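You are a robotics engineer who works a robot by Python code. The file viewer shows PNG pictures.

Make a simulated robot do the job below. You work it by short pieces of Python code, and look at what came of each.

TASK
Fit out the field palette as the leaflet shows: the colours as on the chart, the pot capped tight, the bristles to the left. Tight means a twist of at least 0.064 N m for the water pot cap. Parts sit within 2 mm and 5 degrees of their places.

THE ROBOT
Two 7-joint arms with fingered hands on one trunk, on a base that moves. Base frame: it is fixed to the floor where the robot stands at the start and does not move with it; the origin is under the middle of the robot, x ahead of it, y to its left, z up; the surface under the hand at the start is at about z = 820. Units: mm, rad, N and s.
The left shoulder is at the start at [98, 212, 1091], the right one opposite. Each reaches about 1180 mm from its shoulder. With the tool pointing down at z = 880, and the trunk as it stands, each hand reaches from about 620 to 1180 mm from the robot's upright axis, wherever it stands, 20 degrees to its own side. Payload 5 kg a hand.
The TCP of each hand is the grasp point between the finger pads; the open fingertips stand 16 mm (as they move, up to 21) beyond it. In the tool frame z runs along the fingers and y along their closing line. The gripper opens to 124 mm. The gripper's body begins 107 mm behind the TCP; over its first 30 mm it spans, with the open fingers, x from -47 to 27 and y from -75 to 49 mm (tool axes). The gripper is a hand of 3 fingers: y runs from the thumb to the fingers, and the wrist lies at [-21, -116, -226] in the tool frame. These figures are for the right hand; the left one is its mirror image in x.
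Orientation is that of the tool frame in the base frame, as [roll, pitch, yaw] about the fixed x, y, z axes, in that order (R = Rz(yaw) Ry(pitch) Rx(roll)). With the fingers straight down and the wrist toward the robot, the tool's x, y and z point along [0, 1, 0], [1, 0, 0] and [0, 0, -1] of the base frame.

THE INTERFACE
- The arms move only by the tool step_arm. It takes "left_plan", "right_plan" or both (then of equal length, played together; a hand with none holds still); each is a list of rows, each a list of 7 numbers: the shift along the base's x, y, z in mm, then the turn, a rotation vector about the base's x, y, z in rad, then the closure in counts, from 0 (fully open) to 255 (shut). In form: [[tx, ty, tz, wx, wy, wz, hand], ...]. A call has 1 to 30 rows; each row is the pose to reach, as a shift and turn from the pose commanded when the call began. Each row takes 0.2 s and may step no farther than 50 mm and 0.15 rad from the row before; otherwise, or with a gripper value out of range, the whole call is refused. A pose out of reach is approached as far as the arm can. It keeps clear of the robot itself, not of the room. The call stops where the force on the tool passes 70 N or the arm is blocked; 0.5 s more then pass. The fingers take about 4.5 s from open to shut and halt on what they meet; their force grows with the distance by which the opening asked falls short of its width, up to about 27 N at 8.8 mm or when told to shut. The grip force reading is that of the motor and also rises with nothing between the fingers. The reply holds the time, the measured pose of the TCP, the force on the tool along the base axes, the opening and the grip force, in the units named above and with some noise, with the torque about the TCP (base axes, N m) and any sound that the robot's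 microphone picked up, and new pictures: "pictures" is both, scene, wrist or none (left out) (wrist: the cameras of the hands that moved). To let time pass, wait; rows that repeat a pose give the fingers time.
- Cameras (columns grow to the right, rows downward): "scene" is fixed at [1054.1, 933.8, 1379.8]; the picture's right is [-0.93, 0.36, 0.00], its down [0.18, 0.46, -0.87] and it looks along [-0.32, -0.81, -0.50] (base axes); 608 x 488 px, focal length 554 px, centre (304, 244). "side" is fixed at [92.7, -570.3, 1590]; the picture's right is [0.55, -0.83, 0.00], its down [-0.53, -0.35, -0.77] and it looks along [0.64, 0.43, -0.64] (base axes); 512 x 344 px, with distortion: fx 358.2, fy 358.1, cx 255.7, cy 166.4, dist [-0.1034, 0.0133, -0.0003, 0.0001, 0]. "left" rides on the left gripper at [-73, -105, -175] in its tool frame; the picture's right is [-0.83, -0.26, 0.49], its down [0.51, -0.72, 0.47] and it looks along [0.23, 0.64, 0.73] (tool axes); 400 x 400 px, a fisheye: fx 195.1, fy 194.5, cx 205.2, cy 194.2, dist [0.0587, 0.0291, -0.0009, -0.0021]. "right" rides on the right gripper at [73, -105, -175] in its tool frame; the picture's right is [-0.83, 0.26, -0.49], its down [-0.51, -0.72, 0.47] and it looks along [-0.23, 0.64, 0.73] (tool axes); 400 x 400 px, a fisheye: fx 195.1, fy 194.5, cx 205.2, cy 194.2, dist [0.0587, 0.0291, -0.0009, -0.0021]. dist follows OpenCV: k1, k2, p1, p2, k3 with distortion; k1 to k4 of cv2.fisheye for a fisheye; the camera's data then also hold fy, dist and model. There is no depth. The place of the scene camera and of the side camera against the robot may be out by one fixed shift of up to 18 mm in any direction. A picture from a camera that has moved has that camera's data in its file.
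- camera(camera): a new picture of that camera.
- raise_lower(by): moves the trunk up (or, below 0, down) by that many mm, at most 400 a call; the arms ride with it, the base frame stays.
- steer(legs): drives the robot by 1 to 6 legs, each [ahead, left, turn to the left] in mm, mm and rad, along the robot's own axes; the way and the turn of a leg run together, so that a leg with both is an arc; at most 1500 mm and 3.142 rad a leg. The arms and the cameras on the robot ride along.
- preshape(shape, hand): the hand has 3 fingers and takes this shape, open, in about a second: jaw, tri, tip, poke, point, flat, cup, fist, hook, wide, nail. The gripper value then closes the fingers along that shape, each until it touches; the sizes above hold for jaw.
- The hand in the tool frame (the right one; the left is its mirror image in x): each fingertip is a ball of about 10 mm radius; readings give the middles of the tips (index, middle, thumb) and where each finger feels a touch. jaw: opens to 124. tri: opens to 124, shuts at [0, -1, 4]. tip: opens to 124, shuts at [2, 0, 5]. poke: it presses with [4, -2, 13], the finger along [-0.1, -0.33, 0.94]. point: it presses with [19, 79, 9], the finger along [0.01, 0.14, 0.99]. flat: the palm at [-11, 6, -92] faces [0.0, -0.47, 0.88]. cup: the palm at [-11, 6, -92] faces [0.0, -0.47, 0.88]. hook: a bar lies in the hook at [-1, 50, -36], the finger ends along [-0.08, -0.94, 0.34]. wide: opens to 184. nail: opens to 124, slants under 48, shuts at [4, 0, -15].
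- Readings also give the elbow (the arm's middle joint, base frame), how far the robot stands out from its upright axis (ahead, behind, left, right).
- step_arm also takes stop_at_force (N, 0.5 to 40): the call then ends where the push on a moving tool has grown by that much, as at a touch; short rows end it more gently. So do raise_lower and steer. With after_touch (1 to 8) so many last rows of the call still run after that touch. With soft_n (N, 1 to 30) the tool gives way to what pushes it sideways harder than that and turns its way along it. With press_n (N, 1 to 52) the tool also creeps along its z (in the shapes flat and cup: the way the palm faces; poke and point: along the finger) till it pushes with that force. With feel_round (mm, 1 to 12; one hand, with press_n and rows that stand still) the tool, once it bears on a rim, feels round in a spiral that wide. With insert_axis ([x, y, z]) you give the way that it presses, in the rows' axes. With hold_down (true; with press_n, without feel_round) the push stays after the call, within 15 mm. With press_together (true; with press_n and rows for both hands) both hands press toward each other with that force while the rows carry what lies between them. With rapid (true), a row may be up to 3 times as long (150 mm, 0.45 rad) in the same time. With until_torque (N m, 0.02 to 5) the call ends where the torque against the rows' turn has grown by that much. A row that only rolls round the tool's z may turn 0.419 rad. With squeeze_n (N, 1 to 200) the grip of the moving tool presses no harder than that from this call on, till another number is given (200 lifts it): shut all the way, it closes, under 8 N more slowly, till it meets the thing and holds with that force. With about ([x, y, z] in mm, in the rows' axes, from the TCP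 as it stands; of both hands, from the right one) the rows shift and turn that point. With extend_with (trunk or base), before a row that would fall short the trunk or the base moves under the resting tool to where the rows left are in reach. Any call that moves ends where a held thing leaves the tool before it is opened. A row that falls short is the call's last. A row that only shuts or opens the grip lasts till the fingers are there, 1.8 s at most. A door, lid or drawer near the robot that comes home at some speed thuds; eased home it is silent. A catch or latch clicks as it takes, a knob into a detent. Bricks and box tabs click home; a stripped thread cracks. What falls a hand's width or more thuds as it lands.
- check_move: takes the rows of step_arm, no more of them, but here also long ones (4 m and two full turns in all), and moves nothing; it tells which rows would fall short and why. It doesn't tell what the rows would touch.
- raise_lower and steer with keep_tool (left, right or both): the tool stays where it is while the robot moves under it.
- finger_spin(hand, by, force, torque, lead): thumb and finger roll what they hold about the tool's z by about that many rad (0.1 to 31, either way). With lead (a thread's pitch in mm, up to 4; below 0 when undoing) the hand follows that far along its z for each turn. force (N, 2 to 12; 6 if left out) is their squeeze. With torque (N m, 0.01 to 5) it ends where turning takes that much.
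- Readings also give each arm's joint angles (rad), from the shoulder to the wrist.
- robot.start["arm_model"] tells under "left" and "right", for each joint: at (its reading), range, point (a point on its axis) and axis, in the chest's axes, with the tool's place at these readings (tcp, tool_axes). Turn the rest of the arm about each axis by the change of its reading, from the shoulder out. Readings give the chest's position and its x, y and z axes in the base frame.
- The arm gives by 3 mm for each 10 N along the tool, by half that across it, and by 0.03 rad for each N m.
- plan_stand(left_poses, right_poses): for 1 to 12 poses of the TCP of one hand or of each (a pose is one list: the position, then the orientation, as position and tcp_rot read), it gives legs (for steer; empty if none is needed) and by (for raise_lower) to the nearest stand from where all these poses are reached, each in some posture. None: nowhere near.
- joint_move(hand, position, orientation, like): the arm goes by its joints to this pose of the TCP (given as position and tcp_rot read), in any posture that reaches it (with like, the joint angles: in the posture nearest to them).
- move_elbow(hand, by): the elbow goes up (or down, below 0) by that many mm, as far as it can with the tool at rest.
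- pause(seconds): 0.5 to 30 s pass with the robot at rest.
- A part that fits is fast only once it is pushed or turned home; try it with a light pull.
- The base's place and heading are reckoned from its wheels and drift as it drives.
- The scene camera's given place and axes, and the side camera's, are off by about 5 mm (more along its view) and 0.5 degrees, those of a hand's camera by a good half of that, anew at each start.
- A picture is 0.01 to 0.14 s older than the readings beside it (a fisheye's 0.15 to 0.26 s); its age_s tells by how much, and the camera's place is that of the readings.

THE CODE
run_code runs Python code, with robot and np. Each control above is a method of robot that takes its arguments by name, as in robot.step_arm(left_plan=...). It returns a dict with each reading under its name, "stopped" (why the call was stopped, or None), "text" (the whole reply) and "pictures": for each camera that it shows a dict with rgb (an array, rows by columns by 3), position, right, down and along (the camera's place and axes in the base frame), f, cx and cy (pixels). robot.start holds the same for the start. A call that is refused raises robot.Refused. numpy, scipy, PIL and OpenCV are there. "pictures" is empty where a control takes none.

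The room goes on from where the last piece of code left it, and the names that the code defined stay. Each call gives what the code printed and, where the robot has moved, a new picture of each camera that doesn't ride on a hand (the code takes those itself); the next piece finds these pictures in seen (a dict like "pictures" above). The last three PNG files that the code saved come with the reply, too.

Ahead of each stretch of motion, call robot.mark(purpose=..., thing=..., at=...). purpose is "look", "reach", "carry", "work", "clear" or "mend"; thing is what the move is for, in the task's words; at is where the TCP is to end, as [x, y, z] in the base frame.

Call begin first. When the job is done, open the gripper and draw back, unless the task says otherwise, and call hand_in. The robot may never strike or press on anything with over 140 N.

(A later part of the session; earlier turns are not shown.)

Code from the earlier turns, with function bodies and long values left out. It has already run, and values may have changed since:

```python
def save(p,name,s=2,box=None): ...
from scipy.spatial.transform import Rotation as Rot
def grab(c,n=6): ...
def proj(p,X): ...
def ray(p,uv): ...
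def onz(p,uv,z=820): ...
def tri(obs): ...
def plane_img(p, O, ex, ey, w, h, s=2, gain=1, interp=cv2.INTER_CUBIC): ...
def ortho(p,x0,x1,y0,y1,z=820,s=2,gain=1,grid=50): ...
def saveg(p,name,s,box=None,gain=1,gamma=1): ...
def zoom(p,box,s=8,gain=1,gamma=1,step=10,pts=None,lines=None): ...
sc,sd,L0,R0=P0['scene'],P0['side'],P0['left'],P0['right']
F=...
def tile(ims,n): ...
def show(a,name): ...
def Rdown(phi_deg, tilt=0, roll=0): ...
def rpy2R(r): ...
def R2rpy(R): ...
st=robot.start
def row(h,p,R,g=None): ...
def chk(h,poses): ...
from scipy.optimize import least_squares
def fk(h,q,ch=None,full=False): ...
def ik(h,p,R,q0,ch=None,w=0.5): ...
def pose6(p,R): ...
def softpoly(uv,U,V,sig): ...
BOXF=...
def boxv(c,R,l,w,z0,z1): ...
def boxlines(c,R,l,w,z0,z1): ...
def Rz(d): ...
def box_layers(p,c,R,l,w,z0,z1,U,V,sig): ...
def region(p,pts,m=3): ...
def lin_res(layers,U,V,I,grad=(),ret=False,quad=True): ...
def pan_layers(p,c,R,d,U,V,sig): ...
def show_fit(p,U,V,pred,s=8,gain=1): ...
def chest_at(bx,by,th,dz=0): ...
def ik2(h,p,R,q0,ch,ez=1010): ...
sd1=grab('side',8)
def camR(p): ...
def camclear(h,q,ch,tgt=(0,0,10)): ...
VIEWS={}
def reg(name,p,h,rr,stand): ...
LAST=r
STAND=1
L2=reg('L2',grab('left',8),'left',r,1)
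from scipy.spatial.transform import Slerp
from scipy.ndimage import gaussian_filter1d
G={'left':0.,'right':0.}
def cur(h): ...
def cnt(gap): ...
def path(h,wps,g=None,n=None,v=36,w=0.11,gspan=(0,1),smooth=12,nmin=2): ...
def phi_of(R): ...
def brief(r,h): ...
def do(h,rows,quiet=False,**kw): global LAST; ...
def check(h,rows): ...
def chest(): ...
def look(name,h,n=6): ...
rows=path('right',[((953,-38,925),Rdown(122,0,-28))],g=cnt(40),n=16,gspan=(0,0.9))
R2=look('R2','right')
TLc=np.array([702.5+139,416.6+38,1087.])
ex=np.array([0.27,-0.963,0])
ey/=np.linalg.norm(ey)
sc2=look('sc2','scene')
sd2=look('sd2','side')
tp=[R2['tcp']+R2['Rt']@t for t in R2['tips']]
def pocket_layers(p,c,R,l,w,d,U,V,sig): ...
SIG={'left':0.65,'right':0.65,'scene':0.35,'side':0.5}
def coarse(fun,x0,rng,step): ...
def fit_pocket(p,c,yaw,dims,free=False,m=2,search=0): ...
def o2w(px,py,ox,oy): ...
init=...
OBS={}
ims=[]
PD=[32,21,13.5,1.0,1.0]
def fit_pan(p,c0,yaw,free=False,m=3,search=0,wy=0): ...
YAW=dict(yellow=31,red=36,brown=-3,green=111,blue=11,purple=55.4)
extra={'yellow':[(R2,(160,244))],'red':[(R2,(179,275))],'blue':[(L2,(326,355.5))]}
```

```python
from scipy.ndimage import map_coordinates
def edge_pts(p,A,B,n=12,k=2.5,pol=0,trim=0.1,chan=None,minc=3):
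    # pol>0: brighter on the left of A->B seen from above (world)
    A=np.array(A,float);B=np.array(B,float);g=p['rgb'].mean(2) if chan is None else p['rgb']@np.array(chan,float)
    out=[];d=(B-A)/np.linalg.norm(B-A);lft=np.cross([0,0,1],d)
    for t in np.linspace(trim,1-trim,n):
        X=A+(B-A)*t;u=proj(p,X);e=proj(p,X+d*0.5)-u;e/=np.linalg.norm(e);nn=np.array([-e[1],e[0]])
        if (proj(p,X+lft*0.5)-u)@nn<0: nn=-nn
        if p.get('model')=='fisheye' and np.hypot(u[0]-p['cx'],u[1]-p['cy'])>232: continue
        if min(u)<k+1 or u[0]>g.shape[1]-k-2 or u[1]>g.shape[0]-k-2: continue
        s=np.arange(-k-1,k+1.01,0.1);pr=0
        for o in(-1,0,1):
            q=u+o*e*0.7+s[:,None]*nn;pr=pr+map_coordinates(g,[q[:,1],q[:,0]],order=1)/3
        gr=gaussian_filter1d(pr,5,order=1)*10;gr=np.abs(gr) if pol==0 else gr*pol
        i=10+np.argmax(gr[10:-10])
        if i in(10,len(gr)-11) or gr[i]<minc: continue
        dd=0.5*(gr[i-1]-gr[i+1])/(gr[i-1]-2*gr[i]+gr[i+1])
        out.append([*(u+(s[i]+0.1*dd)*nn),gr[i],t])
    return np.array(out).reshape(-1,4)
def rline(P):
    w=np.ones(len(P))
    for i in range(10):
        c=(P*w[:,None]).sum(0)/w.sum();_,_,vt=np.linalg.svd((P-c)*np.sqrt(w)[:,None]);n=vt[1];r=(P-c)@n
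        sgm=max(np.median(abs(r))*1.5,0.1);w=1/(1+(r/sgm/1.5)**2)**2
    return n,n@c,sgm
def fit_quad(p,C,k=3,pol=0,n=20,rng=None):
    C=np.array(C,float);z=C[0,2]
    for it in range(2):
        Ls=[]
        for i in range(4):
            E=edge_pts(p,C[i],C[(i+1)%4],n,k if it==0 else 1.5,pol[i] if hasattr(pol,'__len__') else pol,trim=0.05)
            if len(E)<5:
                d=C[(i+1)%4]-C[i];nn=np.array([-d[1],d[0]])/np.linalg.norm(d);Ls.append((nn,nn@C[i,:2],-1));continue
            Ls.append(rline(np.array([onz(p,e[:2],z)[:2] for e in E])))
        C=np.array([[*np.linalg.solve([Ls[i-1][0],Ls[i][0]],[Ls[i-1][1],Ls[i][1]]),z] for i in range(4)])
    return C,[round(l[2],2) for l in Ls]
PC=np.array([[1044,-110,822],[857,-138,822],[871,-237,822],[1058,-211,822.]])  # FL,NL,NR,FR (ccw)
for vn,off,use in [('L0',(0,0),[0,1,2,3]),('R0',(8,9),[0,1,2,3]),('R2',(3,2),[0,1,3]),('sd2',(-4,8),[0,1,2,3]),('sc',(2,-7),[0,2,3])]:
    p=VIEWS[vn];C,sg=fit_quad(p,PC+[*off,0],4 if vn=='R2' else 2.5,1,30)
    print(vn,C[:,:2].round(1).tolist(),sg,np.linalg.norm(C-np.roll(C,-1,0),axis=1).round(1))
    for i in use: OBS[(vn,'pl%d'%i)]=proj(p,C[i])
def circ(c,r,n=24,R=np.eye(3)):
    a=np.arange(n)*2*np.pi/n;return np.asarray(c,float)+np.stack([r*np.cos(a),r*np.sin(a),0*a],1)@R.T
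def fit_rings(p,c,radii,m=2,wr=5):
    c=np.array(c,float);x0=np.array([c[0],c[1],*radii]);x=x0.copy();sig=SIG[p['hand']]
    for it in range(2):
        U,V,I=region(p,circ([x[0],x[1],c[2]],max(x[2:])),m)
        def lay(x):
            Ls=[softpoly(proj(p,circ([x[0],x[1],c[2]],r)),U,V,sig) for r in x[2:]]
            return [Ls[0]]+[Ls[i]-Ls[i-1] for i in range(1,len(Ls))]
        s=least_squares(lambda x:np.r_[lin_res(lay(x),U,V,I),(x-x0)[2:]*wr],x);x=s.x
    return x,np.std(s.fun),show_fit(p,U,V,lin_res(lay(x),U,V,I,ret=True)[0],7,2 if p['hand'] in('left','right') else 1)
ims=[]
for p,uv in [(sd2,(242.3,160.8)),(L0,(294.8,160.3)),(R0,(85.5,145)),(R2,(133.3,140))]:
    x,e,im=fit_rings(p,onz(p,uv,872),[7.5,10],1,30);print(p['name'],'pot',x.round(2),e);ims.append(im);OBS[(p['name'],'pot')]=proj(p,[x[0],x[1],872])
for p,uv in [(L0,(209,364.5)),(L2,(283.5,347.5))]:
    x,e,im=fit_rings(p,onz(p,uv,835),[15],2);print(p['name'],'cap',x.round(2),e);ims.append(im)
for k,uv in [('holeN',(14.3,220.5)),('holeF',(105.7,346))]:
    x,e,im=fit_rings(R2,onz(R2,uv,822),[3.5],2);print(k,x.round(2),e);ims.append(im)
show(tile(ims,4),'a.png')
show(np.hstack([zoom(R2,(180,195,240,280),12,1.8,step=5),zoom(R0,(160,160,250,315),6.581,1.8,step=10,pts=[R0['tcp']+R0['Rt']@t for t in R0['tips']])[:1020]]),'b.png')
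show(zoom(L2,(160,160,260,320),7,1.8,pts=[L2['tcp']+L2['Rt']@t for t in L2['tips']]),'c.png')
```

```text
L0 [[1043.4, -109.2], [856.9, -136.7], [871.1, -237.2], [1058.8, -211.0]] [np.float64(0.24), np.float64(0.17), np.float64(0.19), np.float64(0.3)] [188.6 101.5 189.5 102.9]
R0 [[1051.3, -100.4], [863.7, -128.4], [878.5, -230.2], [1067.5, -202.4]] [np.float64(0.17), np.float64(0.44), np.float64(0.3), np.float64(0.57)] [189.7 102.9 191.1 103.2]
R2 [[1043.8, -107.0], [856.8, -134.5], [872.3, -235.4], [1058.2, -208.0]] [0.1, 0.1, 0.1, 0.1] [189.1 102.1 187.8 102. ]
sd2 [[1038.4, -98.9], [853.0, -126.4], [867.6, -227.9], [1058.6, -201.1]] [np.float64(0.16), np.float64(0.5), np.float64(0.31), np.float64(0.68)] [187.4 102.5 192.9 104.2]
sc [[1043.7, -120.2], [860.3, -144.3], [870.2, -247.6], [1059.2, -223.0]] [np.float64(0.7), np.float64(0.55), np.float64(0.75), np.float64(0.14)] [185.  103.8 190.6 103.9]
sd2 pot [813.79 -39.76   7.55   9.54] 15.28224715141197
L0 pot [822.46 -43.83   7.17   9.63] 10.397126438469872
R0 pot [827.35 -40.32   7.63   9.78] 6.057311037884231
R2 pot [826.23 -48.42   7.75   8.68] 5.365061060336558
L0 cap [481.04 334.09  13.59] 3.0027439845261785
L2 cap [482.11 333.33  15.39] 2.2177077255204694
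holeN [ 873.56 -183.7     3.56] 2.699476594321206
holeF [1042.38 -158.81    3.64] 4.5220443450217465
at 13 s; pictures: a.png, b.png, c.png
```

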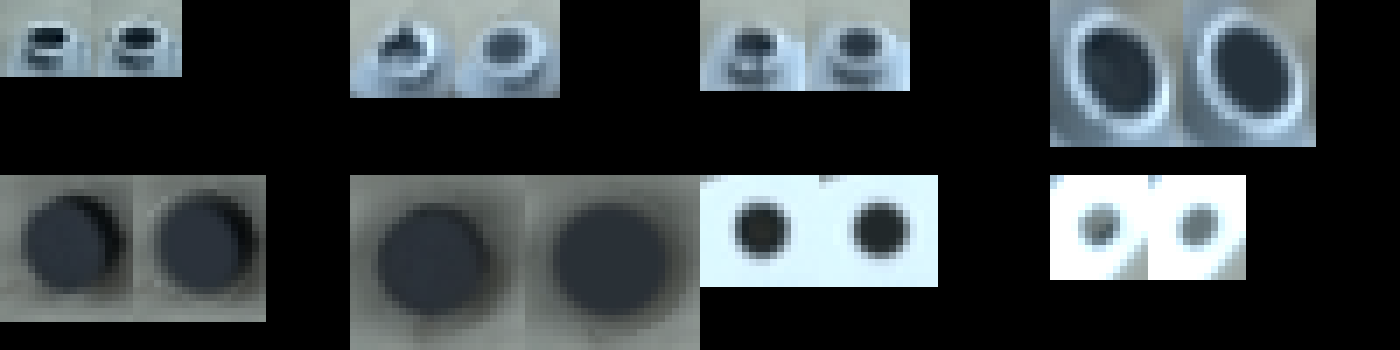

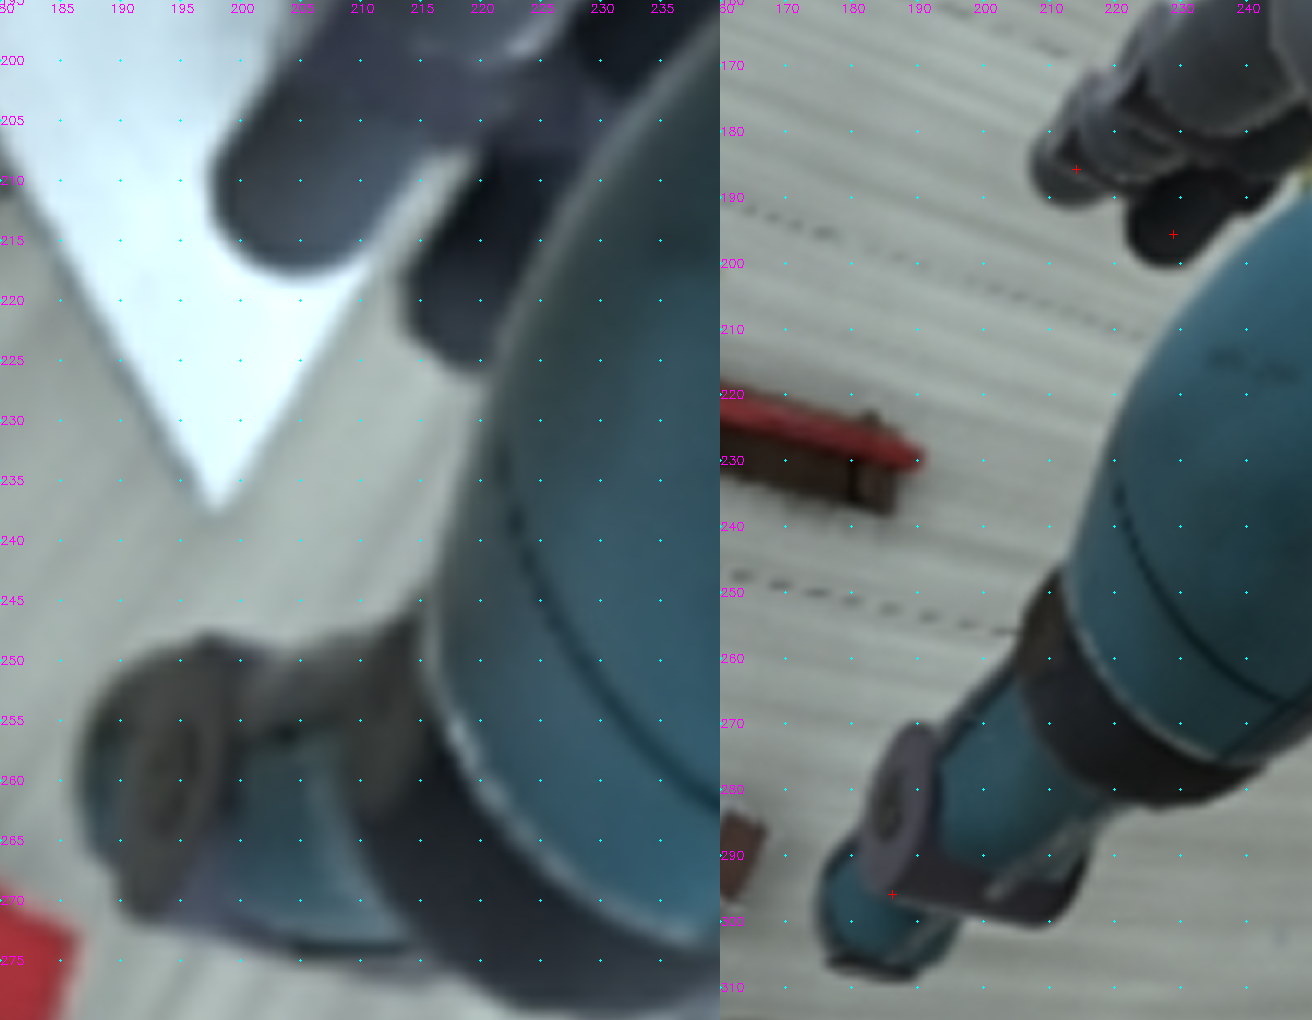

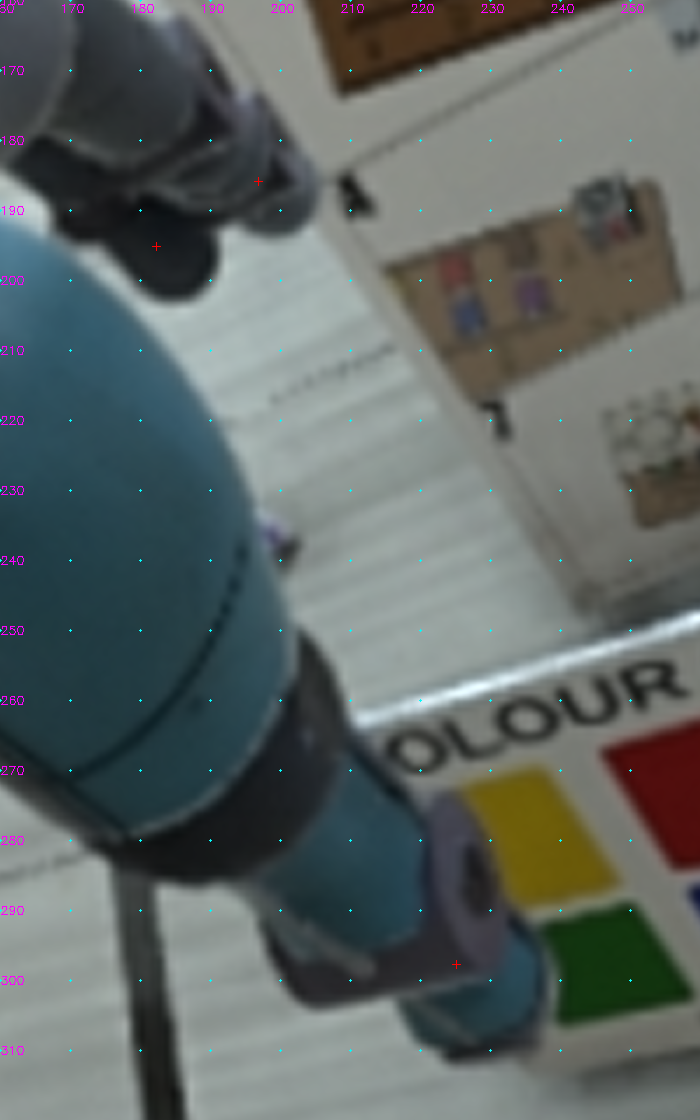

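```python
OSIG={}
for k in [('L0','p11'),('L0','p13'),('L0','p21'),('R2','p11'),('R2','p12'),('R2','p13'),('L0','pot'),('sc','pl2'),('sd2','pl3'),('sd2','pl0')]: OSIG[k]=1.0
TIPO=[('R2',0,(204.9,210.6),1.3),('R2',1,(220.3,219.5),1.3),('R0',0,(213.5,185),1.3),('R0',1,(228,194.3),1.3),('L2',0,(198.7,187),1.3),('L2',1,(184.3,196.3),1.3)]
PAR={'zt':np.array([820.]),'pal':np.array([661,-2,15,50.3,47.5,840.]),'rec':np.array([694,-123.]),'pot':np.array([825,-45,870.]),'plt':np.array([2.])}
PRI={'zt':(np.array([820.]),np.array([5.])),'plt':(np.array([2.]),np.array([.5]))}
for k in YAW: PAR[k]=tri(F[k])[0][:2]
for i in range(4): PAR['pl%d'%i]=PC[i,:2].copy()
def addp(k,n,sig): PAR[k]=np.zeros(n);PRI[k]=(np.zeros(n),np.array(sig,float))
for h in['left','right']: addp('he_'+h,6,[3,3,3,.006,.006,.006])
for h in['scene','side']: addp('he_'+h,6,[12,12,12,.01,.01,.01])
addp('stand0',3,[2,2,.005])
JIT=[.5,.5,.5,.001,.001,.001]
def cal(p,P=None,jit=True):
    P=P or PAR;q=dict(p)
    if 'Rc' not in p: p['Rc']=camR(p)
    R=p['Rc'];x=P['he_'+p['hand']].copy()
    if jit and 'j_'+p['name'] in P: x=x+P['j_'+p['name']]
    pos=p['position']+R@x[:3];R=R@Rot.from_rotvec(x[3:]).as_matrix()
    sk='stand%d'%p['stand']
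    if p['hand'] in('left','right') and sk in P:
        s=P[sk];Rs=Rz(np.degrees(s[2]));pos=Rs@pos+[s[0],s[1],0];R=Rs@R
    q['position']=pos;q['right'],q['down'],q['along']=R.T
    return q
def palpt(u,v,w=0,P=None):
    a=(P or PAR)['pal'];return np.array([a[0],a[1],a[5]])+Rz(a[2])@np.array([u,v,w],float)
def feat(k,P=None):
    P=P or PAR
    if k in YAW: return np.r_[P[k],P['zt'][0]+14.5]
    if k[:2]=='pl': return np.r_[P[k],P['zt'][0]+P['plt'][0]]
    if k[0]=='p' and k[1] in '12':
        a=P['pal'];return palpt((1.5-int(k[1]))*a[4],(2-int(k[2]))*a[3],0,P)
    if len(P[k])==2: return np.r_[P[k],P['pal'][5]]
    return P[k]
def solve(verbose=True,show_=('zt','pal','rec','pot','he_left','he_right','stand0')):
    for vn,k in OBS:
        if VIEWS[vn]['hand'] in('left','right') and 'j_'+vn not in PAR: addp('j_'+vn,6,JIT)
    keys=list(PAR);ix=np.cumsum([0]+[len(PAR[k]) for k in keys])
    un=lambda x:{k:x[ix[i]:ix[i+1]] for i,k in enumerate(keys)}
    byv={}
    for vn,k in OBS: byv.setdefault(vn,[]).append(k)
    def f(x,raw=False):
        P=un(x);out=[];Fp={k:feat(k,P) for k in set(k for _,k in OBS)};rw={}
        for vn,ks in byv.items():
            e=proj(cal(VIEWS[vn],P),np.array([Fp[k] for k in ks]))-np.array([OBS[(vn,k)] for k in ks])
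            if raw: rw[vn]={k:e[i].round(2).tolist() for i,k in enumerate(ks)}
            e=e/np.array([OSIG.get((vn,k),0.25) for k in ks])[:,None]
            n2=(e**2).sum(1,keepdims=True)+1e-12
            out.append((e*np.sqrt(4*np.log1p(n2/4)/n2)).ravel())
        if raw: return rw
        for vn,i,uv,s in TIPO:
            p=VIEWS[vn];P2={k:v for k,v in P.items() if not k.startswith('stand')}
            out.append((proj(cal(p,P2,False),p['tcp']+p['Rt']@p['tips'][i])-uv)/s)
        for k,(m,s) in PRI.items(): out.append((P[k]-m)/s)
        return np.concatenate(out)
    s=least_squares(f,np.concatenate([PAR[k] for k in keys]),x_scale='jac',max_nfev=40)
    PAR.update({k:v.copy() for k,v in un(s.x).items()})
    sd_=un(np.sqrt(np.diag(np.linalg.pinv(s.jac.T@s.jac))))
    if verbose:
        for vn,d in f(s.x,True).items():
            if verbose is True or vn in verbose: print(vn,d,PAR.get('j_'+vn,np.zeros(1))[:3].round(2))
    for k in show_: print(k,PAR[k].round(4).tolist(),'+-',sd_[k].round(3).tolist())
    print('cost',s.cost,len(s.fun),len(s.x))
np.set_printoptions(suppress=True,linewidth=200)
solve(show_=('zt','pal','rec','pot','he_left','he_right','he_scene','he_side','stand0','yellow','red','brown','green','blue','purple'))
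tp=[R2['tcp']+R2['Rt']@t for t in R2['tips']]
print(proj(cal(sc2),np.array(tp)),proj(cal(sd2),np.array(tp)),proj(cal(R2),np.array(tp)))
```

```text
L0 {'p11': [0.86, 1.03], 'p12': [-0.09, 0.17], 'p13': [0.93, 0.62], 'p21': [-0.57, -0.95], 'p22': [-0.26, -0.25], 'p23': [0.08, -0.1], 'rec': [-0.08, -0.6], 'yellow': [-0.25, 0.25], 'red': [0.02, -0.01], 'green': [-0.0, 0.03], 'blue': [0.02, 0.12], 'purple': [-0.03, 0.06], 'pl0': [0.15, -0.1], 'pl1': [-0.02, 0.12], 'pl2': [0.06, -0.03], 'pl3': [0.13, 0.02], 'pot': [0.46, 0.57]} [-0.07 -0.   -0.1 ]
R0 {'p11': [-0.05, 0.13], 'p12': [0.01, -0.08], 'p13': [0.05, 0.06], 'p22': [-0.09, -0.27], 'p23': [0.05, -0.06], 'rec': [-0.05, -0.07], 'yellow': [-0.17, 0.1], 'red': [-0.03, -0.03], 'brown': [0.02, -0.05], 'pl0': [0.2, -0.07], 'pl1': [0.1, 0.15], 'pl2': [-0.03, 0.03], 'pl3': [0.01, 0.06], 'pot': [0.03, 0.2]} [0.02 0.07 0.13]
sd {'p11': [0.05, 0.04], 'p12': [0.04, -0.06], 'p13': [0.1, 0.04], 'rec': [0.02, 0.07], 'yellow': [-0.18, -0.03], 'red': [0.06, -0.03], 'brown': [-0.03, 0.0], 'green': [-0.03, -0.07], 'blue': [-0.06, 0.02]} [0.]
sc {'p22': [0.24, 0.1], 'p23': [0.21, 0.2], 'yellow': [-0.07, -0.22], 'red': [0.11, -0.09], 'brown': [0.03, -0.13], 'green': [-0.04, -0.11], 'blue': [-0.12, -0.02], 'purple': [-0.02, 0.0], 'pl0': [-0.18, 0.15], 'pl2': [-0.38, 0.2], 'pl3': [-0.05, 0.16]} [0.]
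R2 {'rec': [0.06, -0.16], 'p13': [0.33, 0.9], 'p12': [0.32, 0.8], 'p11': [0.1, 0.8], 'p23': [-0.02, -0.05], 'p22': [-0.19, -0.19], 'p21': [-0.15, 0.09], 'yellow': [-0.13, 0.14], 'red': [0.13, 0.07], 'pl0': [-0.06, -0.21], 'pl1': [0.05, 0.05], 'pl3': [0.01, 0.01], 'pot': [0.1, 0.01]} [-0.03 -0.1  -0.08]
L2 {'blue': [-0.05, -0.04]} [-0.08 -0.04  0.12]
sd2 {'pl0': [0.11, -0.2], 'pl1': [-0.01, 0.12], 'pl2': [-0.03, -0.07], 'pl3': [-0.71, 0.34], 'pot': [0.1, -0.03]} [0.]
zt [820.9978] +- [1.254]
pal [663.265, -1.8325, 14.7553, 50.1255, 47.1666, 839.1466] +- [0.855, 1.056, 0.266, 0.255, 0.413, 1.255]
rec [694.9992, -122.8142] +- [0.96, 1.079]
pot [826.3505, -44.1754, 868.0921] +- [0.813, 1.115, 1.326]
he_left [-2.1765, -2.6831, 0.7872, -0.0049, -0.0039, -0.0014] +- [1.227, 1.045, 1.494, 0.002, 0.003, 0.002]
he_right [1.5041, 0.1798, 0.7144, -0.0046, -0.0026, -0.002] +- [0.956, 0.896, 1.433, 0.002, 0.002, 0.002]
he_scene [-7.7672, 3.9989, 1.4492, 0.0017, 0.0065, -0.0057] +- [3.087, 2.318, 2.759, 0.002, 0.003, 0.002]
he_side [9.572, -0.5778, 7.4192, 0.0011, 0.0006, 0.0046] +- [3.861, 3.199, 3.046, 0.003, 0.003, 0.002]
stand0 [-0.1375, -0.7577, -0.0021] +- [1.072, 1.279, 0.002]
yellow [968.9313, -28.7094] +- [0.935, 1.153]
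red [1030.3696, -16.2152] +- [1.045, 1.228]
brown [610.6396, -382.326] +- [1.52, 1.451]
green [490.8905, 13.4893] +- [1.15, 1.337]
blue [465.8193, 258.4397] +- [1.292, 1.43]
purple [749.4516, 552.968] +- [1.675, 1.863]
cost 21.834786165512313 205 84
[[179.31994226 208.72798698]
 [169.88199566 207.24502061]
 [154.18500298 198.81590457]] [[253.65227709 129.9609155 ]
 [253.38400341 123.19375519]
 [271.5616469  127.25893087]] [[203.78509646 210.93234827]
 [221.66297674 220.00207987]
 [197.25455147 259.72432773]]
at 13 s; pictures: none, as the robot has not moved
```

```python
def tcp_for(obj_xy,R,off,z):
    o=R@np.array(off,float);return np.array([obj_xy[0]-o[0],obj_xy[1]-o[1],z])
print((Rdown(0,-1.5)@np.array([0,-21,3.5])),(Rdown(0,-1.5)@np.array([0,20,5])))
Rg=Rdown(121.3+1,-1.5)
pg=tcp_for(PAR['yellow'],Rg,[-3.2,-0.8,5],842)
robot.mark(purpose='reach',thing='yellow pan',at=[float(pg[0]),float(pg[1]),838])
rows=path('right',[(pg+[0,0,22],Rg),(pg,Rg)],v=16,w=0.09)
print(pg,check('right',rows))
r=do('right',rows)
p0,Rc_=cur('right')
rows=[[*(pg-p0)[:2],-1.2*(i+1),0,0,0,G['right']] for i in range(9)]
r=do('right',rows,stop_at_force=2.5)
s_=look('tmp','scene');d_=look('tmp2','side')
p0,Rc_=cur('right');tp=[p0+Rc_@t for t in np.array(LAST['right_fingertips'])]
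show(np.hstack([zoom(cal(s_),(115,190,215,275),8,pts=tp),zoom(cal(d_),(220,100,320,185),8,pts=tp)]),'c.png')
```

```text
[-20.90118451   0.          -4.04851655] [20.12403124  0.         -4.47474766]
[965.86907551 -29.85393249 842.        ] every row is in reach
right t 15.5 stop: None pos [966.3, -29.8, 841.7] phi 122.24 z [-0.01   0.025 -1.   ] F [-0.6, -0.2, -0.6] T [0.0, 0.0, 0.02] gap 39.5 gf 0.1
   tips [[7.8, 28.8, 4.7], [-15.3, 30.4, 4.9], [-0.4, -31.5, 3.0]] q [2.0, 0.887, -1.295, 1.236, 2.079, -1.559, -1.443] elbow [679.1, -367.0, 1036.1] chest [170.4, 44.5, 1103.3]
    {"right joints allow a turn about the tool's z of": [4.189, -1.571]}
right t 17.2 stop: stopped in row 6 (right hand): the force on the tool changed by as much as was asked; the commanded pose now lies on the row's line, as far along as the tool got pos [966.5, -29.1, 837.8] phi 122.30 z [-0.01   0.025 -1.   ] F [-0.3, -0.5, -0.3] T [-0.01, -0.02, 0.01] gap 39.4 gf 0.0
   tips [[7.8, 28.8, 4.7], [-15.3, 30.4, 4.9], [-0.4, -31.5, 3.0]] q [1.995, 0.888, -1.293, 1.239, 2.075, -1.553, -1.443] elbow [677.5, -365.9, 1036.2] chest [170.3, 44.4, 1103.3]
    {"right joints allow a turn about the tool's z of": [4.189, -1.571], 'stopped in row 6 (right hand)': "the force on the tool changed by as much as was asked; the commanded pose now lies on the row's line, as far along as the tool got"}
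at 17 s; pictures: scene, side, c.png
```

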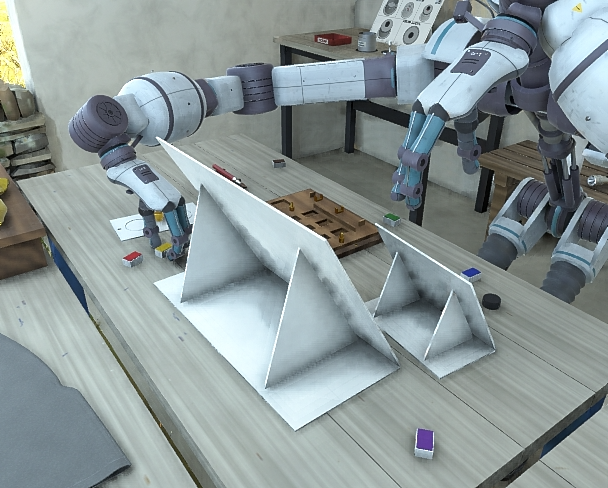

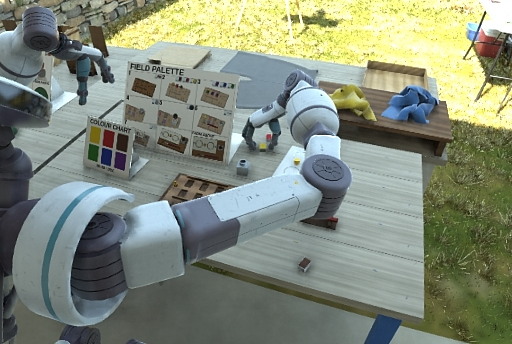

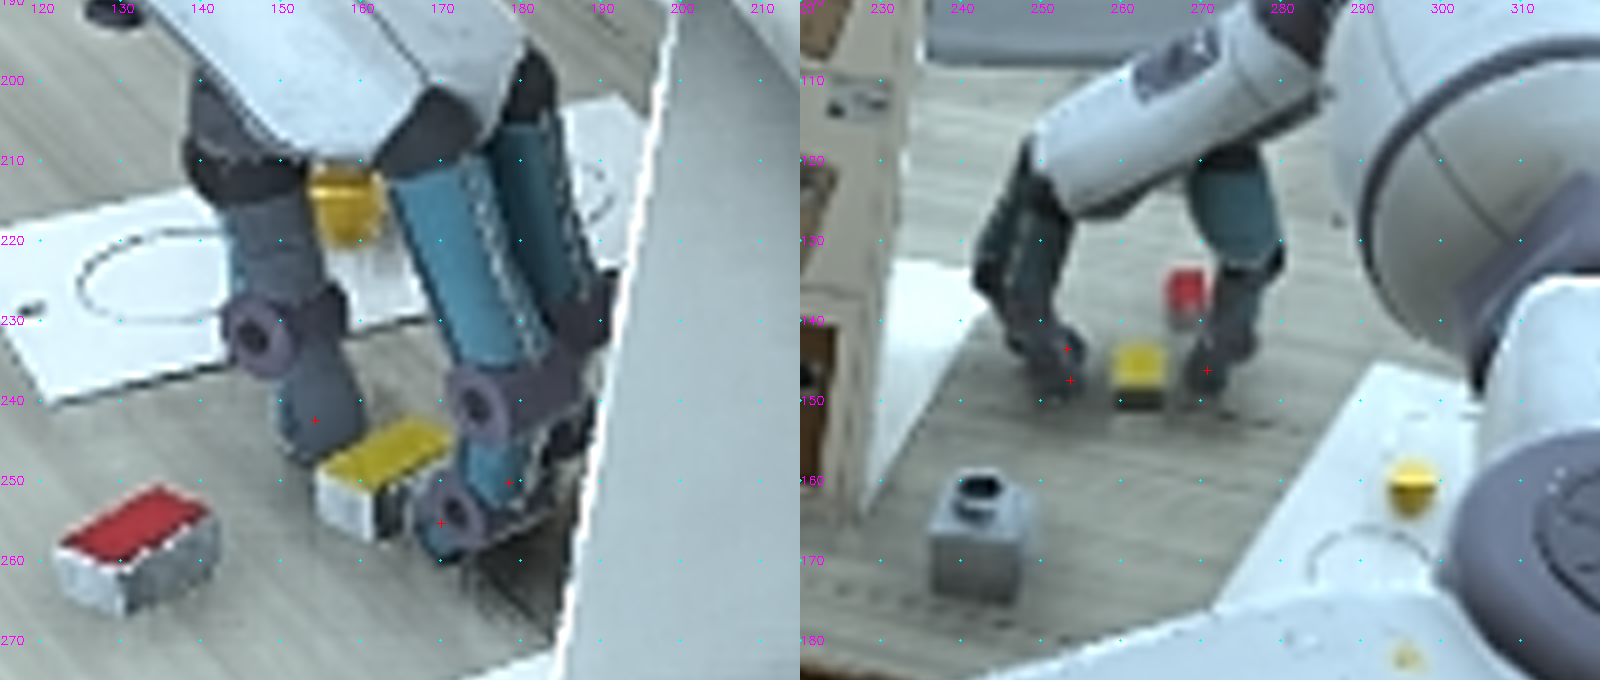

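```python
def camtcp(h):
    p=robot.camera(camera=h)['pictures'][h];R=camR(p)@RTC[h].T
    return p['position']-R@PTC[h],R
RTC={h:Rot.from_matrix([VIEWS[n]['Rt'].T@camR(VIEWS[n]) for n in ns]).mean().as_matrix() for h,ns in [('left',['L0','L2']),('right',['R0','R2'])]}
PTC={'right':np.array([73.1,-105.,-174.8]),'left':np.array([-73.1,-105.,-174.8])}
print(RTC)
print('cam-based tcp',camtcp('right')[0].round(2))
g=G['right']
r=do('right',[[0,0,-1,0,0,0,g]]*4)
print('cam-based tcp',camtcp('right')[0].round(2))
```

```text
{'left': array([[-0.83054063,  0.50596075,  0.23282176],
       [-0.2604735 , -0.72234728,  0.6405997 ],
       [ 0.49229647,  0.47140018,  0.73172813]]), 'right': array([[-0.83019586, -0.50692889, -0.23194382],
       [ 0.26141579, -0.72149041,  0.64118123],
       [-0.49237853,  0.47167222,  0.73149757]])}
cam-based tcp [964.43 -29.97 838.6 ]
right t 18.4 stop: None pos [965.4, -29.5, 837.0] phi 122.30 z [-0.009  0.023 -1.   ] F [0.1, -0.6, 0.3] T [-0.05, -0.02, 0.01] gap 42.0 gf 0.1
   tips [[7.8, 28.8, 4.7], [-15.3, 30.4, 4.9], [0.3, -31.1, 3.0]] q [1.993, 0.888, -1.293, 1.239, 2.073, -1.553, -1.443] elbow [677.5, -365.9, 1036.2] chest [170.3, 44.4, 1103.2]
    {'left_mean force': [0.06, -0.14, 0.06], 'right_mean force': [0.28, 0.11, 1.65], 'right_touch': [None, None, [5.1, -36.1, 16.2]], "right joints allow a turn about the tool's z of": [4.189, -1.571]}
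cam-based tcp [964.78 -29.85 838.02]
at 18 s; pictures: scene, side
```

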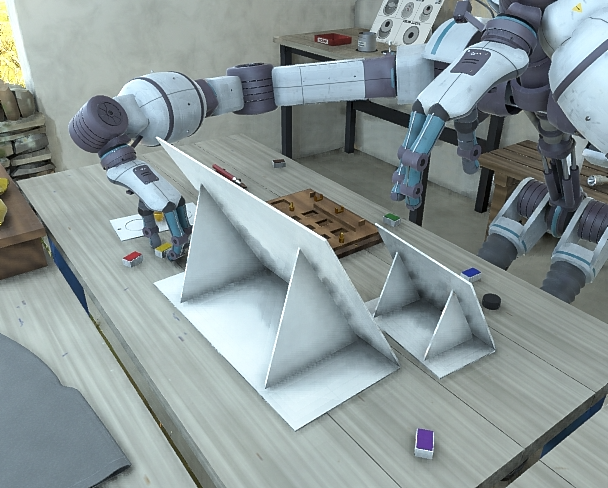

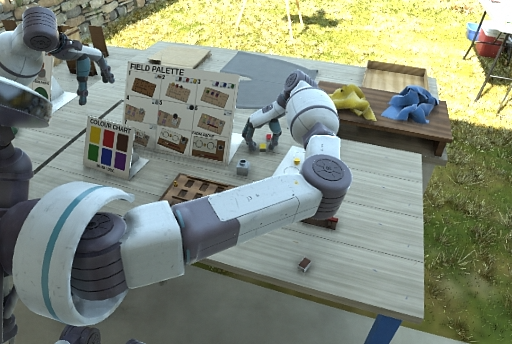

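```python
def drot(h,Rnew): return list(Rot.from_matrix(Rnew@cur(h)[1].T).as_rotvec())
w_=drot('right',Rdown(122.3,0))
robot.mark(purpose='reach',thing='yellow pan',at=[965.5,-30,839.5])
r=do('right',[[0,0,2.8,*w_,G['right']+10]]+[[0,0,2.8,*w_,255]]*3,squeeze_n=10)
print('cam-based tcp',camtcp('right')[0].round(2))
def fixedviews(h,s=8,name='c.png',lines=None):
    s_=look('tmp','scene',4);d_=look('tmp2','side',4)
    p0,Rc_=cur(h);tp=[p0+Rc_@t for t in np.array(LAST[h+'_fingertips'])];ims=[]
    for p in(s_,d_):
        u=proj(cal(p),p0).astype(int);ims.append(zoom(cal(p),(u[0]-45,u[1]-45,u[0]+45,u[1]+35),s,1.2,pts=tp,lines=lines))
    show(np.hstack(ims),name)
fixedviews('right')
```

```text
right t 20.5 stop: None pos [965.6, -30.1, 839.3] phi 122.18 z [-0.004 -0.005 -1.   ] F [0.1, 0.7, 0.4] T [0.02, 0.0, 0.0] gap 18.6 gf 10.2
   tips [[8.6, 17.1, 4.9], [-15.4, 16.9, 3.4], [-0.6, -20.1, 3.2]] q [2.004, 0.883, -1.3, 1.243, 2.056, -1.562, -1.428] elbow [681.8, -364.2, 1040.9] chest [170.3, 44.4, 1103.3]
    {'left_mean force': [0.62, 0.03, 0.02], 'right_mean force': [-0.09, -0.27, 0.36], 'right_touch': [[8.5, 10.1, 4.3], [-16.7, 9.1, 4.1], [0.1, -11.1, 2.8]], "right joints allow a turn about the tool's z of": [4.189, -1.745]}
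cam-based tcp [965.34 -30.67 839.74]
at 21 s; pictures: scene, side, c.png
```

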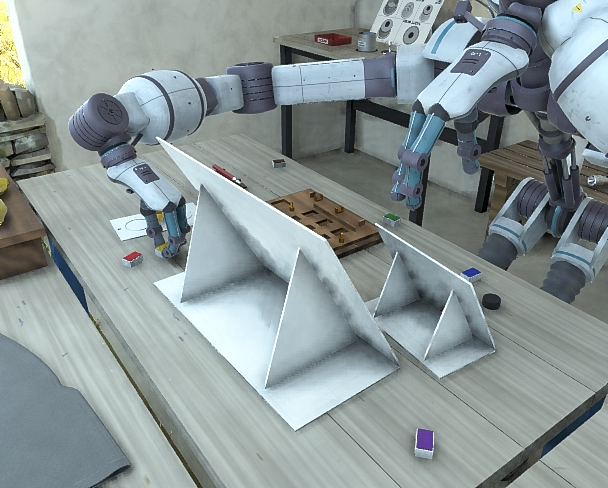

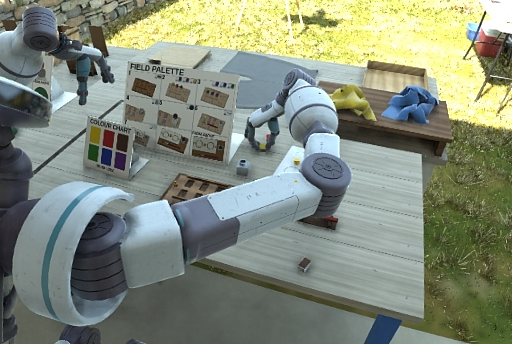

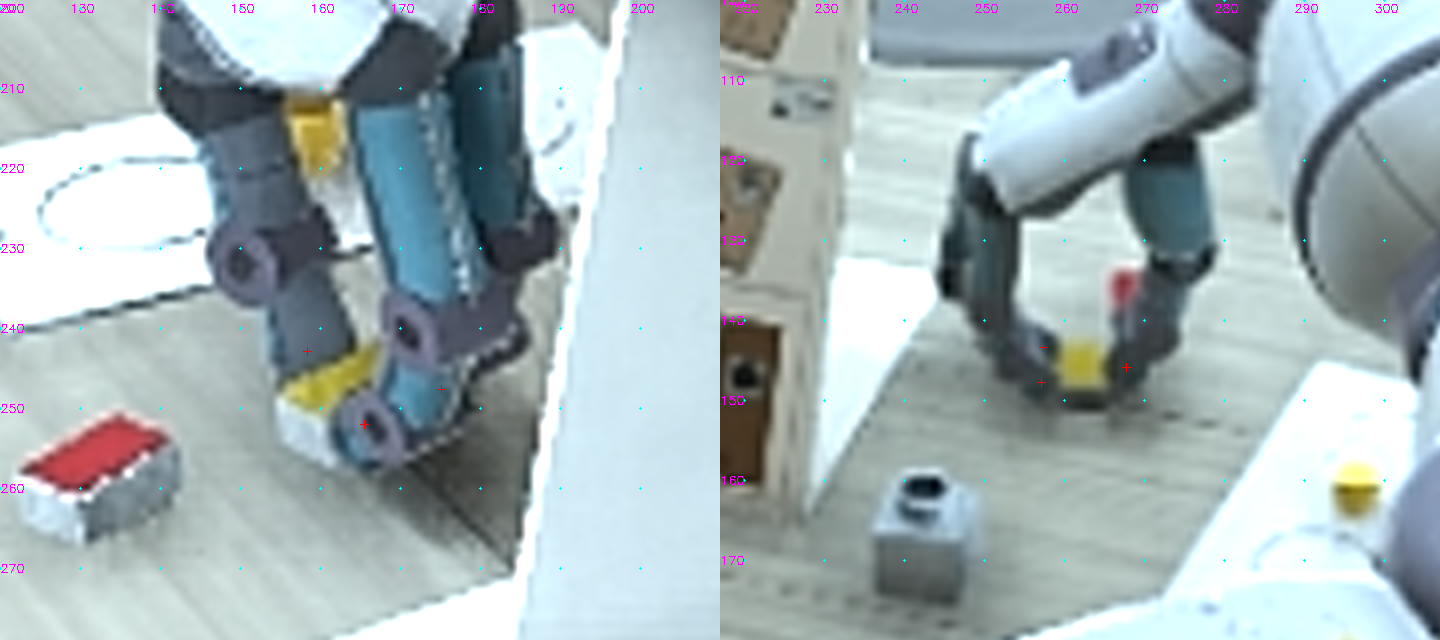

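```python
pk=feat('p11');Rp=Rdown(PAR['pal'][2]+90)
ph=tcp_for(pk,Rp,[-3.7,-0.7,19],pk[2]+19+14)
robot.mark(purpose='carry',thing='yellow pan',at=[float(ph[0]),float(ph[1]),856])
p0,Rc_=cur('right')
rows=path('right',[(p0+[-3,-2,45],Rc_),((900,-55,912),Rdown(118)),((800,-60,912),Rdown(110)),(ph+[0,0,28],Rp),(ph,Rp)],v=30)
print(len(rows),ph,check('right',rows))
r=do('right',rows)
R3=look('R3','right');saveg(R3,'r.png',3,None,1.9)
show(zoom(cal(R3),(110,170,260,320),8,2.4,lines=[boxlines(feat(k),Rz(PAR['pal'][2]),33,22,0,0)[0] for k in ['p11','p12','p13','p21','p22','p23']]),'a.png')
```

```text
16 [669.54781403  52.38097924 872.14661487] every row is in reach
right t 23.3 stop: stopped in row 13 (right hand): the held thing left the tool; the commanded pose is now the measured one pos [715.3, 13.8, 905.9] phi 106.71 z [ 0.005  0.001 -1.   ] F [0.3, -0.4, 0.5] T [-0.03, 0.0, 0.03] gap 9.2 gf 0.1
   tips [[8.2, 12.3, 5.7], [-16.3, 14.1, 5.4], [0.2, -15.7, 3.1]] q [2.023, 1.216, -1.279, 2.115, 1.969, -1.187, -0.675] elbow [592.2, -494.3, 1067.5] chest [169.4, 44.9, 1103.5]
    {"right joints allow a turn about the tool's z of": [3.142, -2.793], 'stopped in row 13 (right hand)': 'the held thing left the tool; the commanded pose is now the measured one'}
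R3 cam in tool [  73.97 -105.17 -174.91]
at 23 s; pictures: scene, side, r.png, a.png
```

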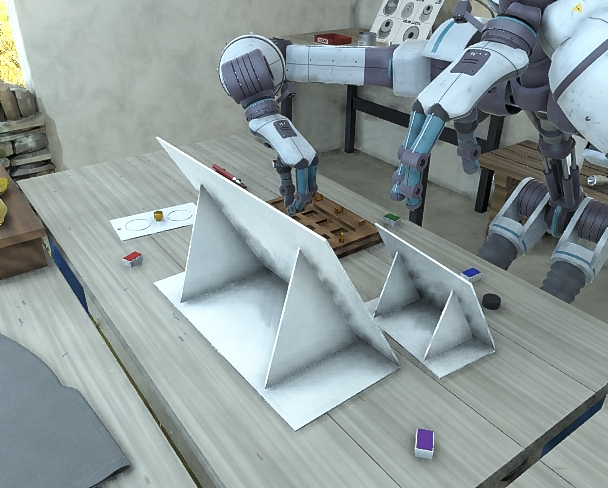

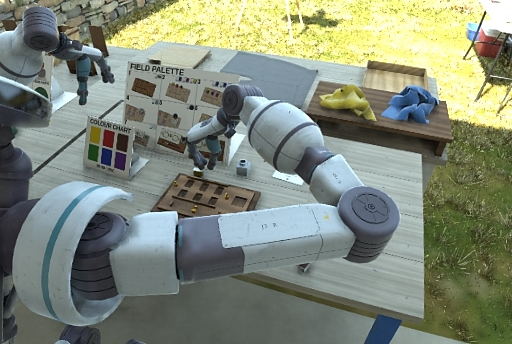

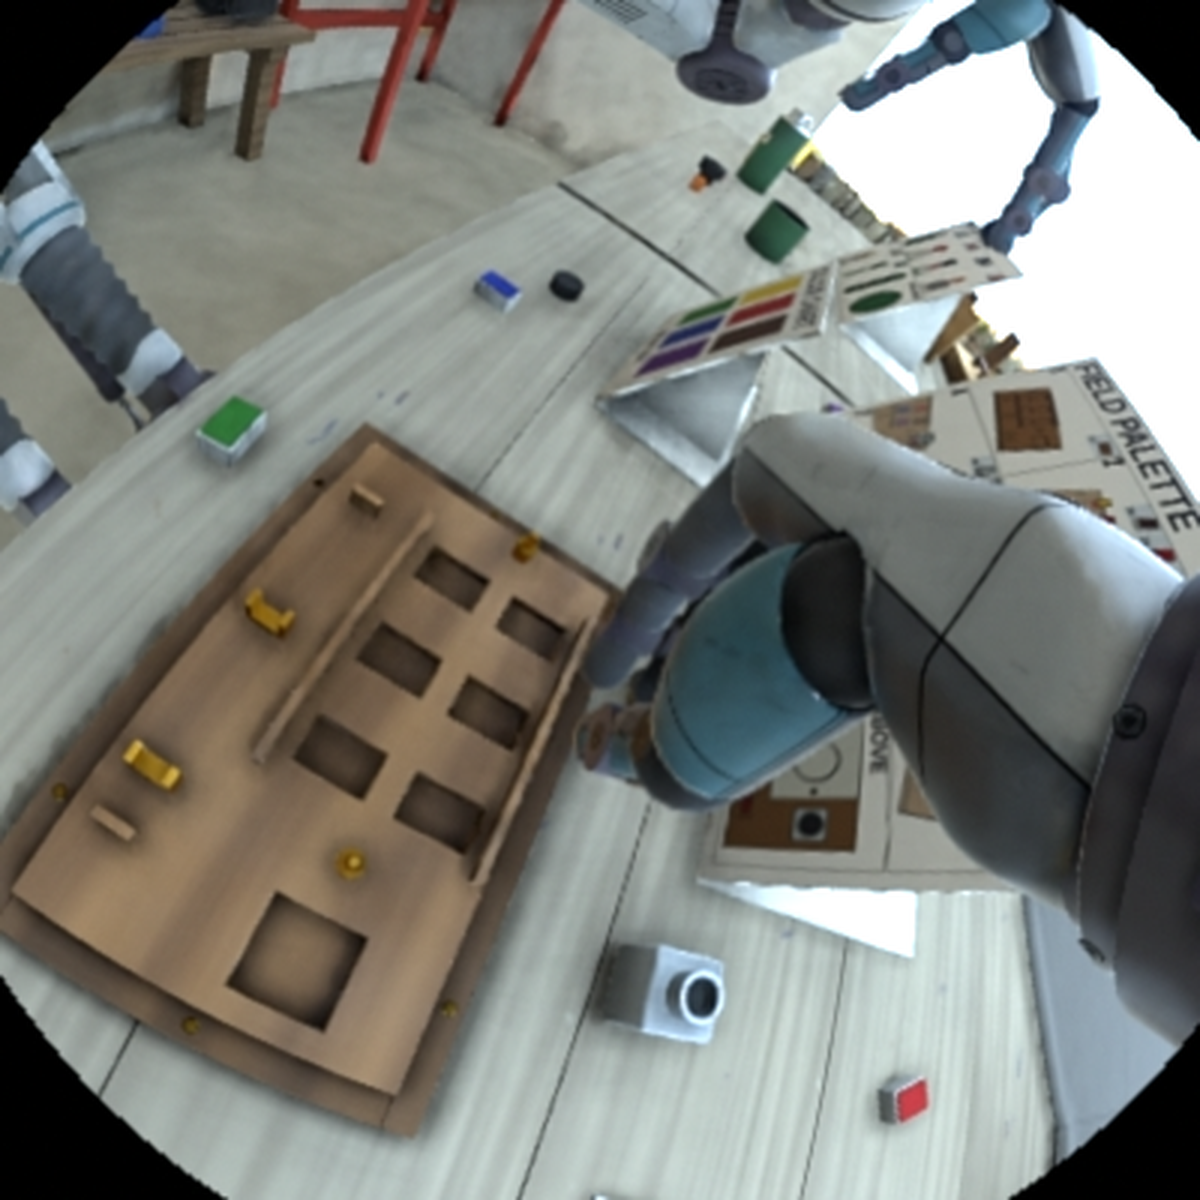

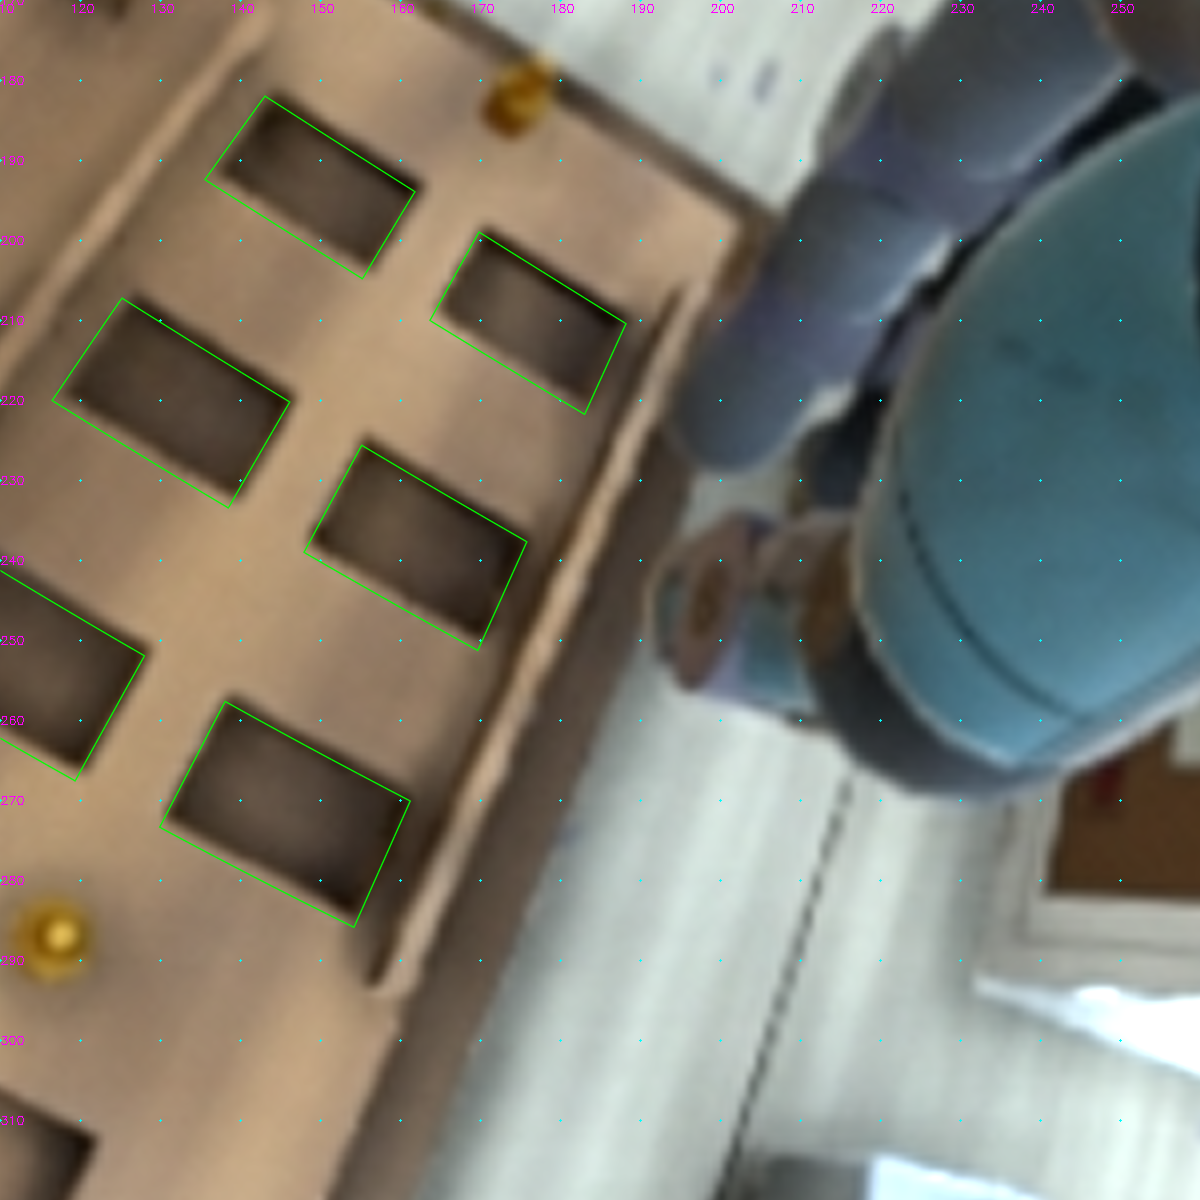

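```python
sd3=look('sd3','side',8);L3=look('L3','left',8)
print(LAST['text'])
show(np.hstack([zoom(sd3,(175,150,225,195),16,1.4,step=5),zoom(L3,(350,165,400,210),16,2.2,step=5)]),'a.png')
print(onz(cal(sd3),(198,173),828),proj(cal(L3),onz(cal(sd3),(198,173),828)),proj(cal(R3),onz(cal(sd3),(198,173),828)))
show(zoom(R3,(185,205,235,255),16,4,step=5),'b.png')
```

```text
L3 cam in tool [ -75.87 -104.57 -174.47]
clock: 23.3
left_position: [646.6, 372.4, 1088.9]
left_tcp_rot: [3.14, 0.0, 1.915]
left_wrist_force: [0.0, 0.1, 0.5]
left_torque: [-0.01, -0.03, 0.0]
left_finger_gap: 123.6
left_gripper_force: 0.0
left_shape: jaw
left_fingertips: [[-8.9, 70.4, 4.2], [15.6, 70.8, 4.8], [-0.4, -72.7, 2.1]]
left_joint angles: [2.016, 0.747, -0.777, 2.197, 1.162, -2.009, 1.119]
left_elbow: [354.6, 661.6, 1052.4]
right_position: [715.3, 13.8, 905.9]
right_tcp_rot: [-3.141, 0.005, -2.85]
right_wrist_force: [0.3, -0.4, 0.5]
right_torque: [-0.03, 0.0, 0.03]
right_finger_gap: 9.2
right_gripper_force: 0.1
right_shape: jaw
right_fingertips: [[8.2, 12.3, 5.7], [-16.3, 14.1, 5.4], [0.2, -15.7, 3.1]]
right_joint angles: [2.023, 1.216, -1.279, 2.115, 1.969, -1.187, -0.675]
right_elbow: [592.2, -494.3, 1067.5]
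right joints allow a turn about the tool's z of: [3.142, -2.793]
trunk travel left (down, up): [-281.0, 283.0]
robot x, y, heading: [92.3, 17.4, 0.341]
stands out: [736.0, 296.0, 612.0, 733.0]
chest position: [169.4, 44.9, 1103.5]
chest axes: [[0.7625, 0.2741, -0.5861], [-0.3387, 0.9409, -0.0006], [0.5512, 0.199, 0.8103]]
stopped in row 13 (right hand): the held thing left the tool; the commanded pose is now the measured one
[735.71411126  70.45116899 828.        ] [390.56040395 205.27234873] [208.50294185 233.24464133]
at 23 s; pictures: a.png, b.png
```

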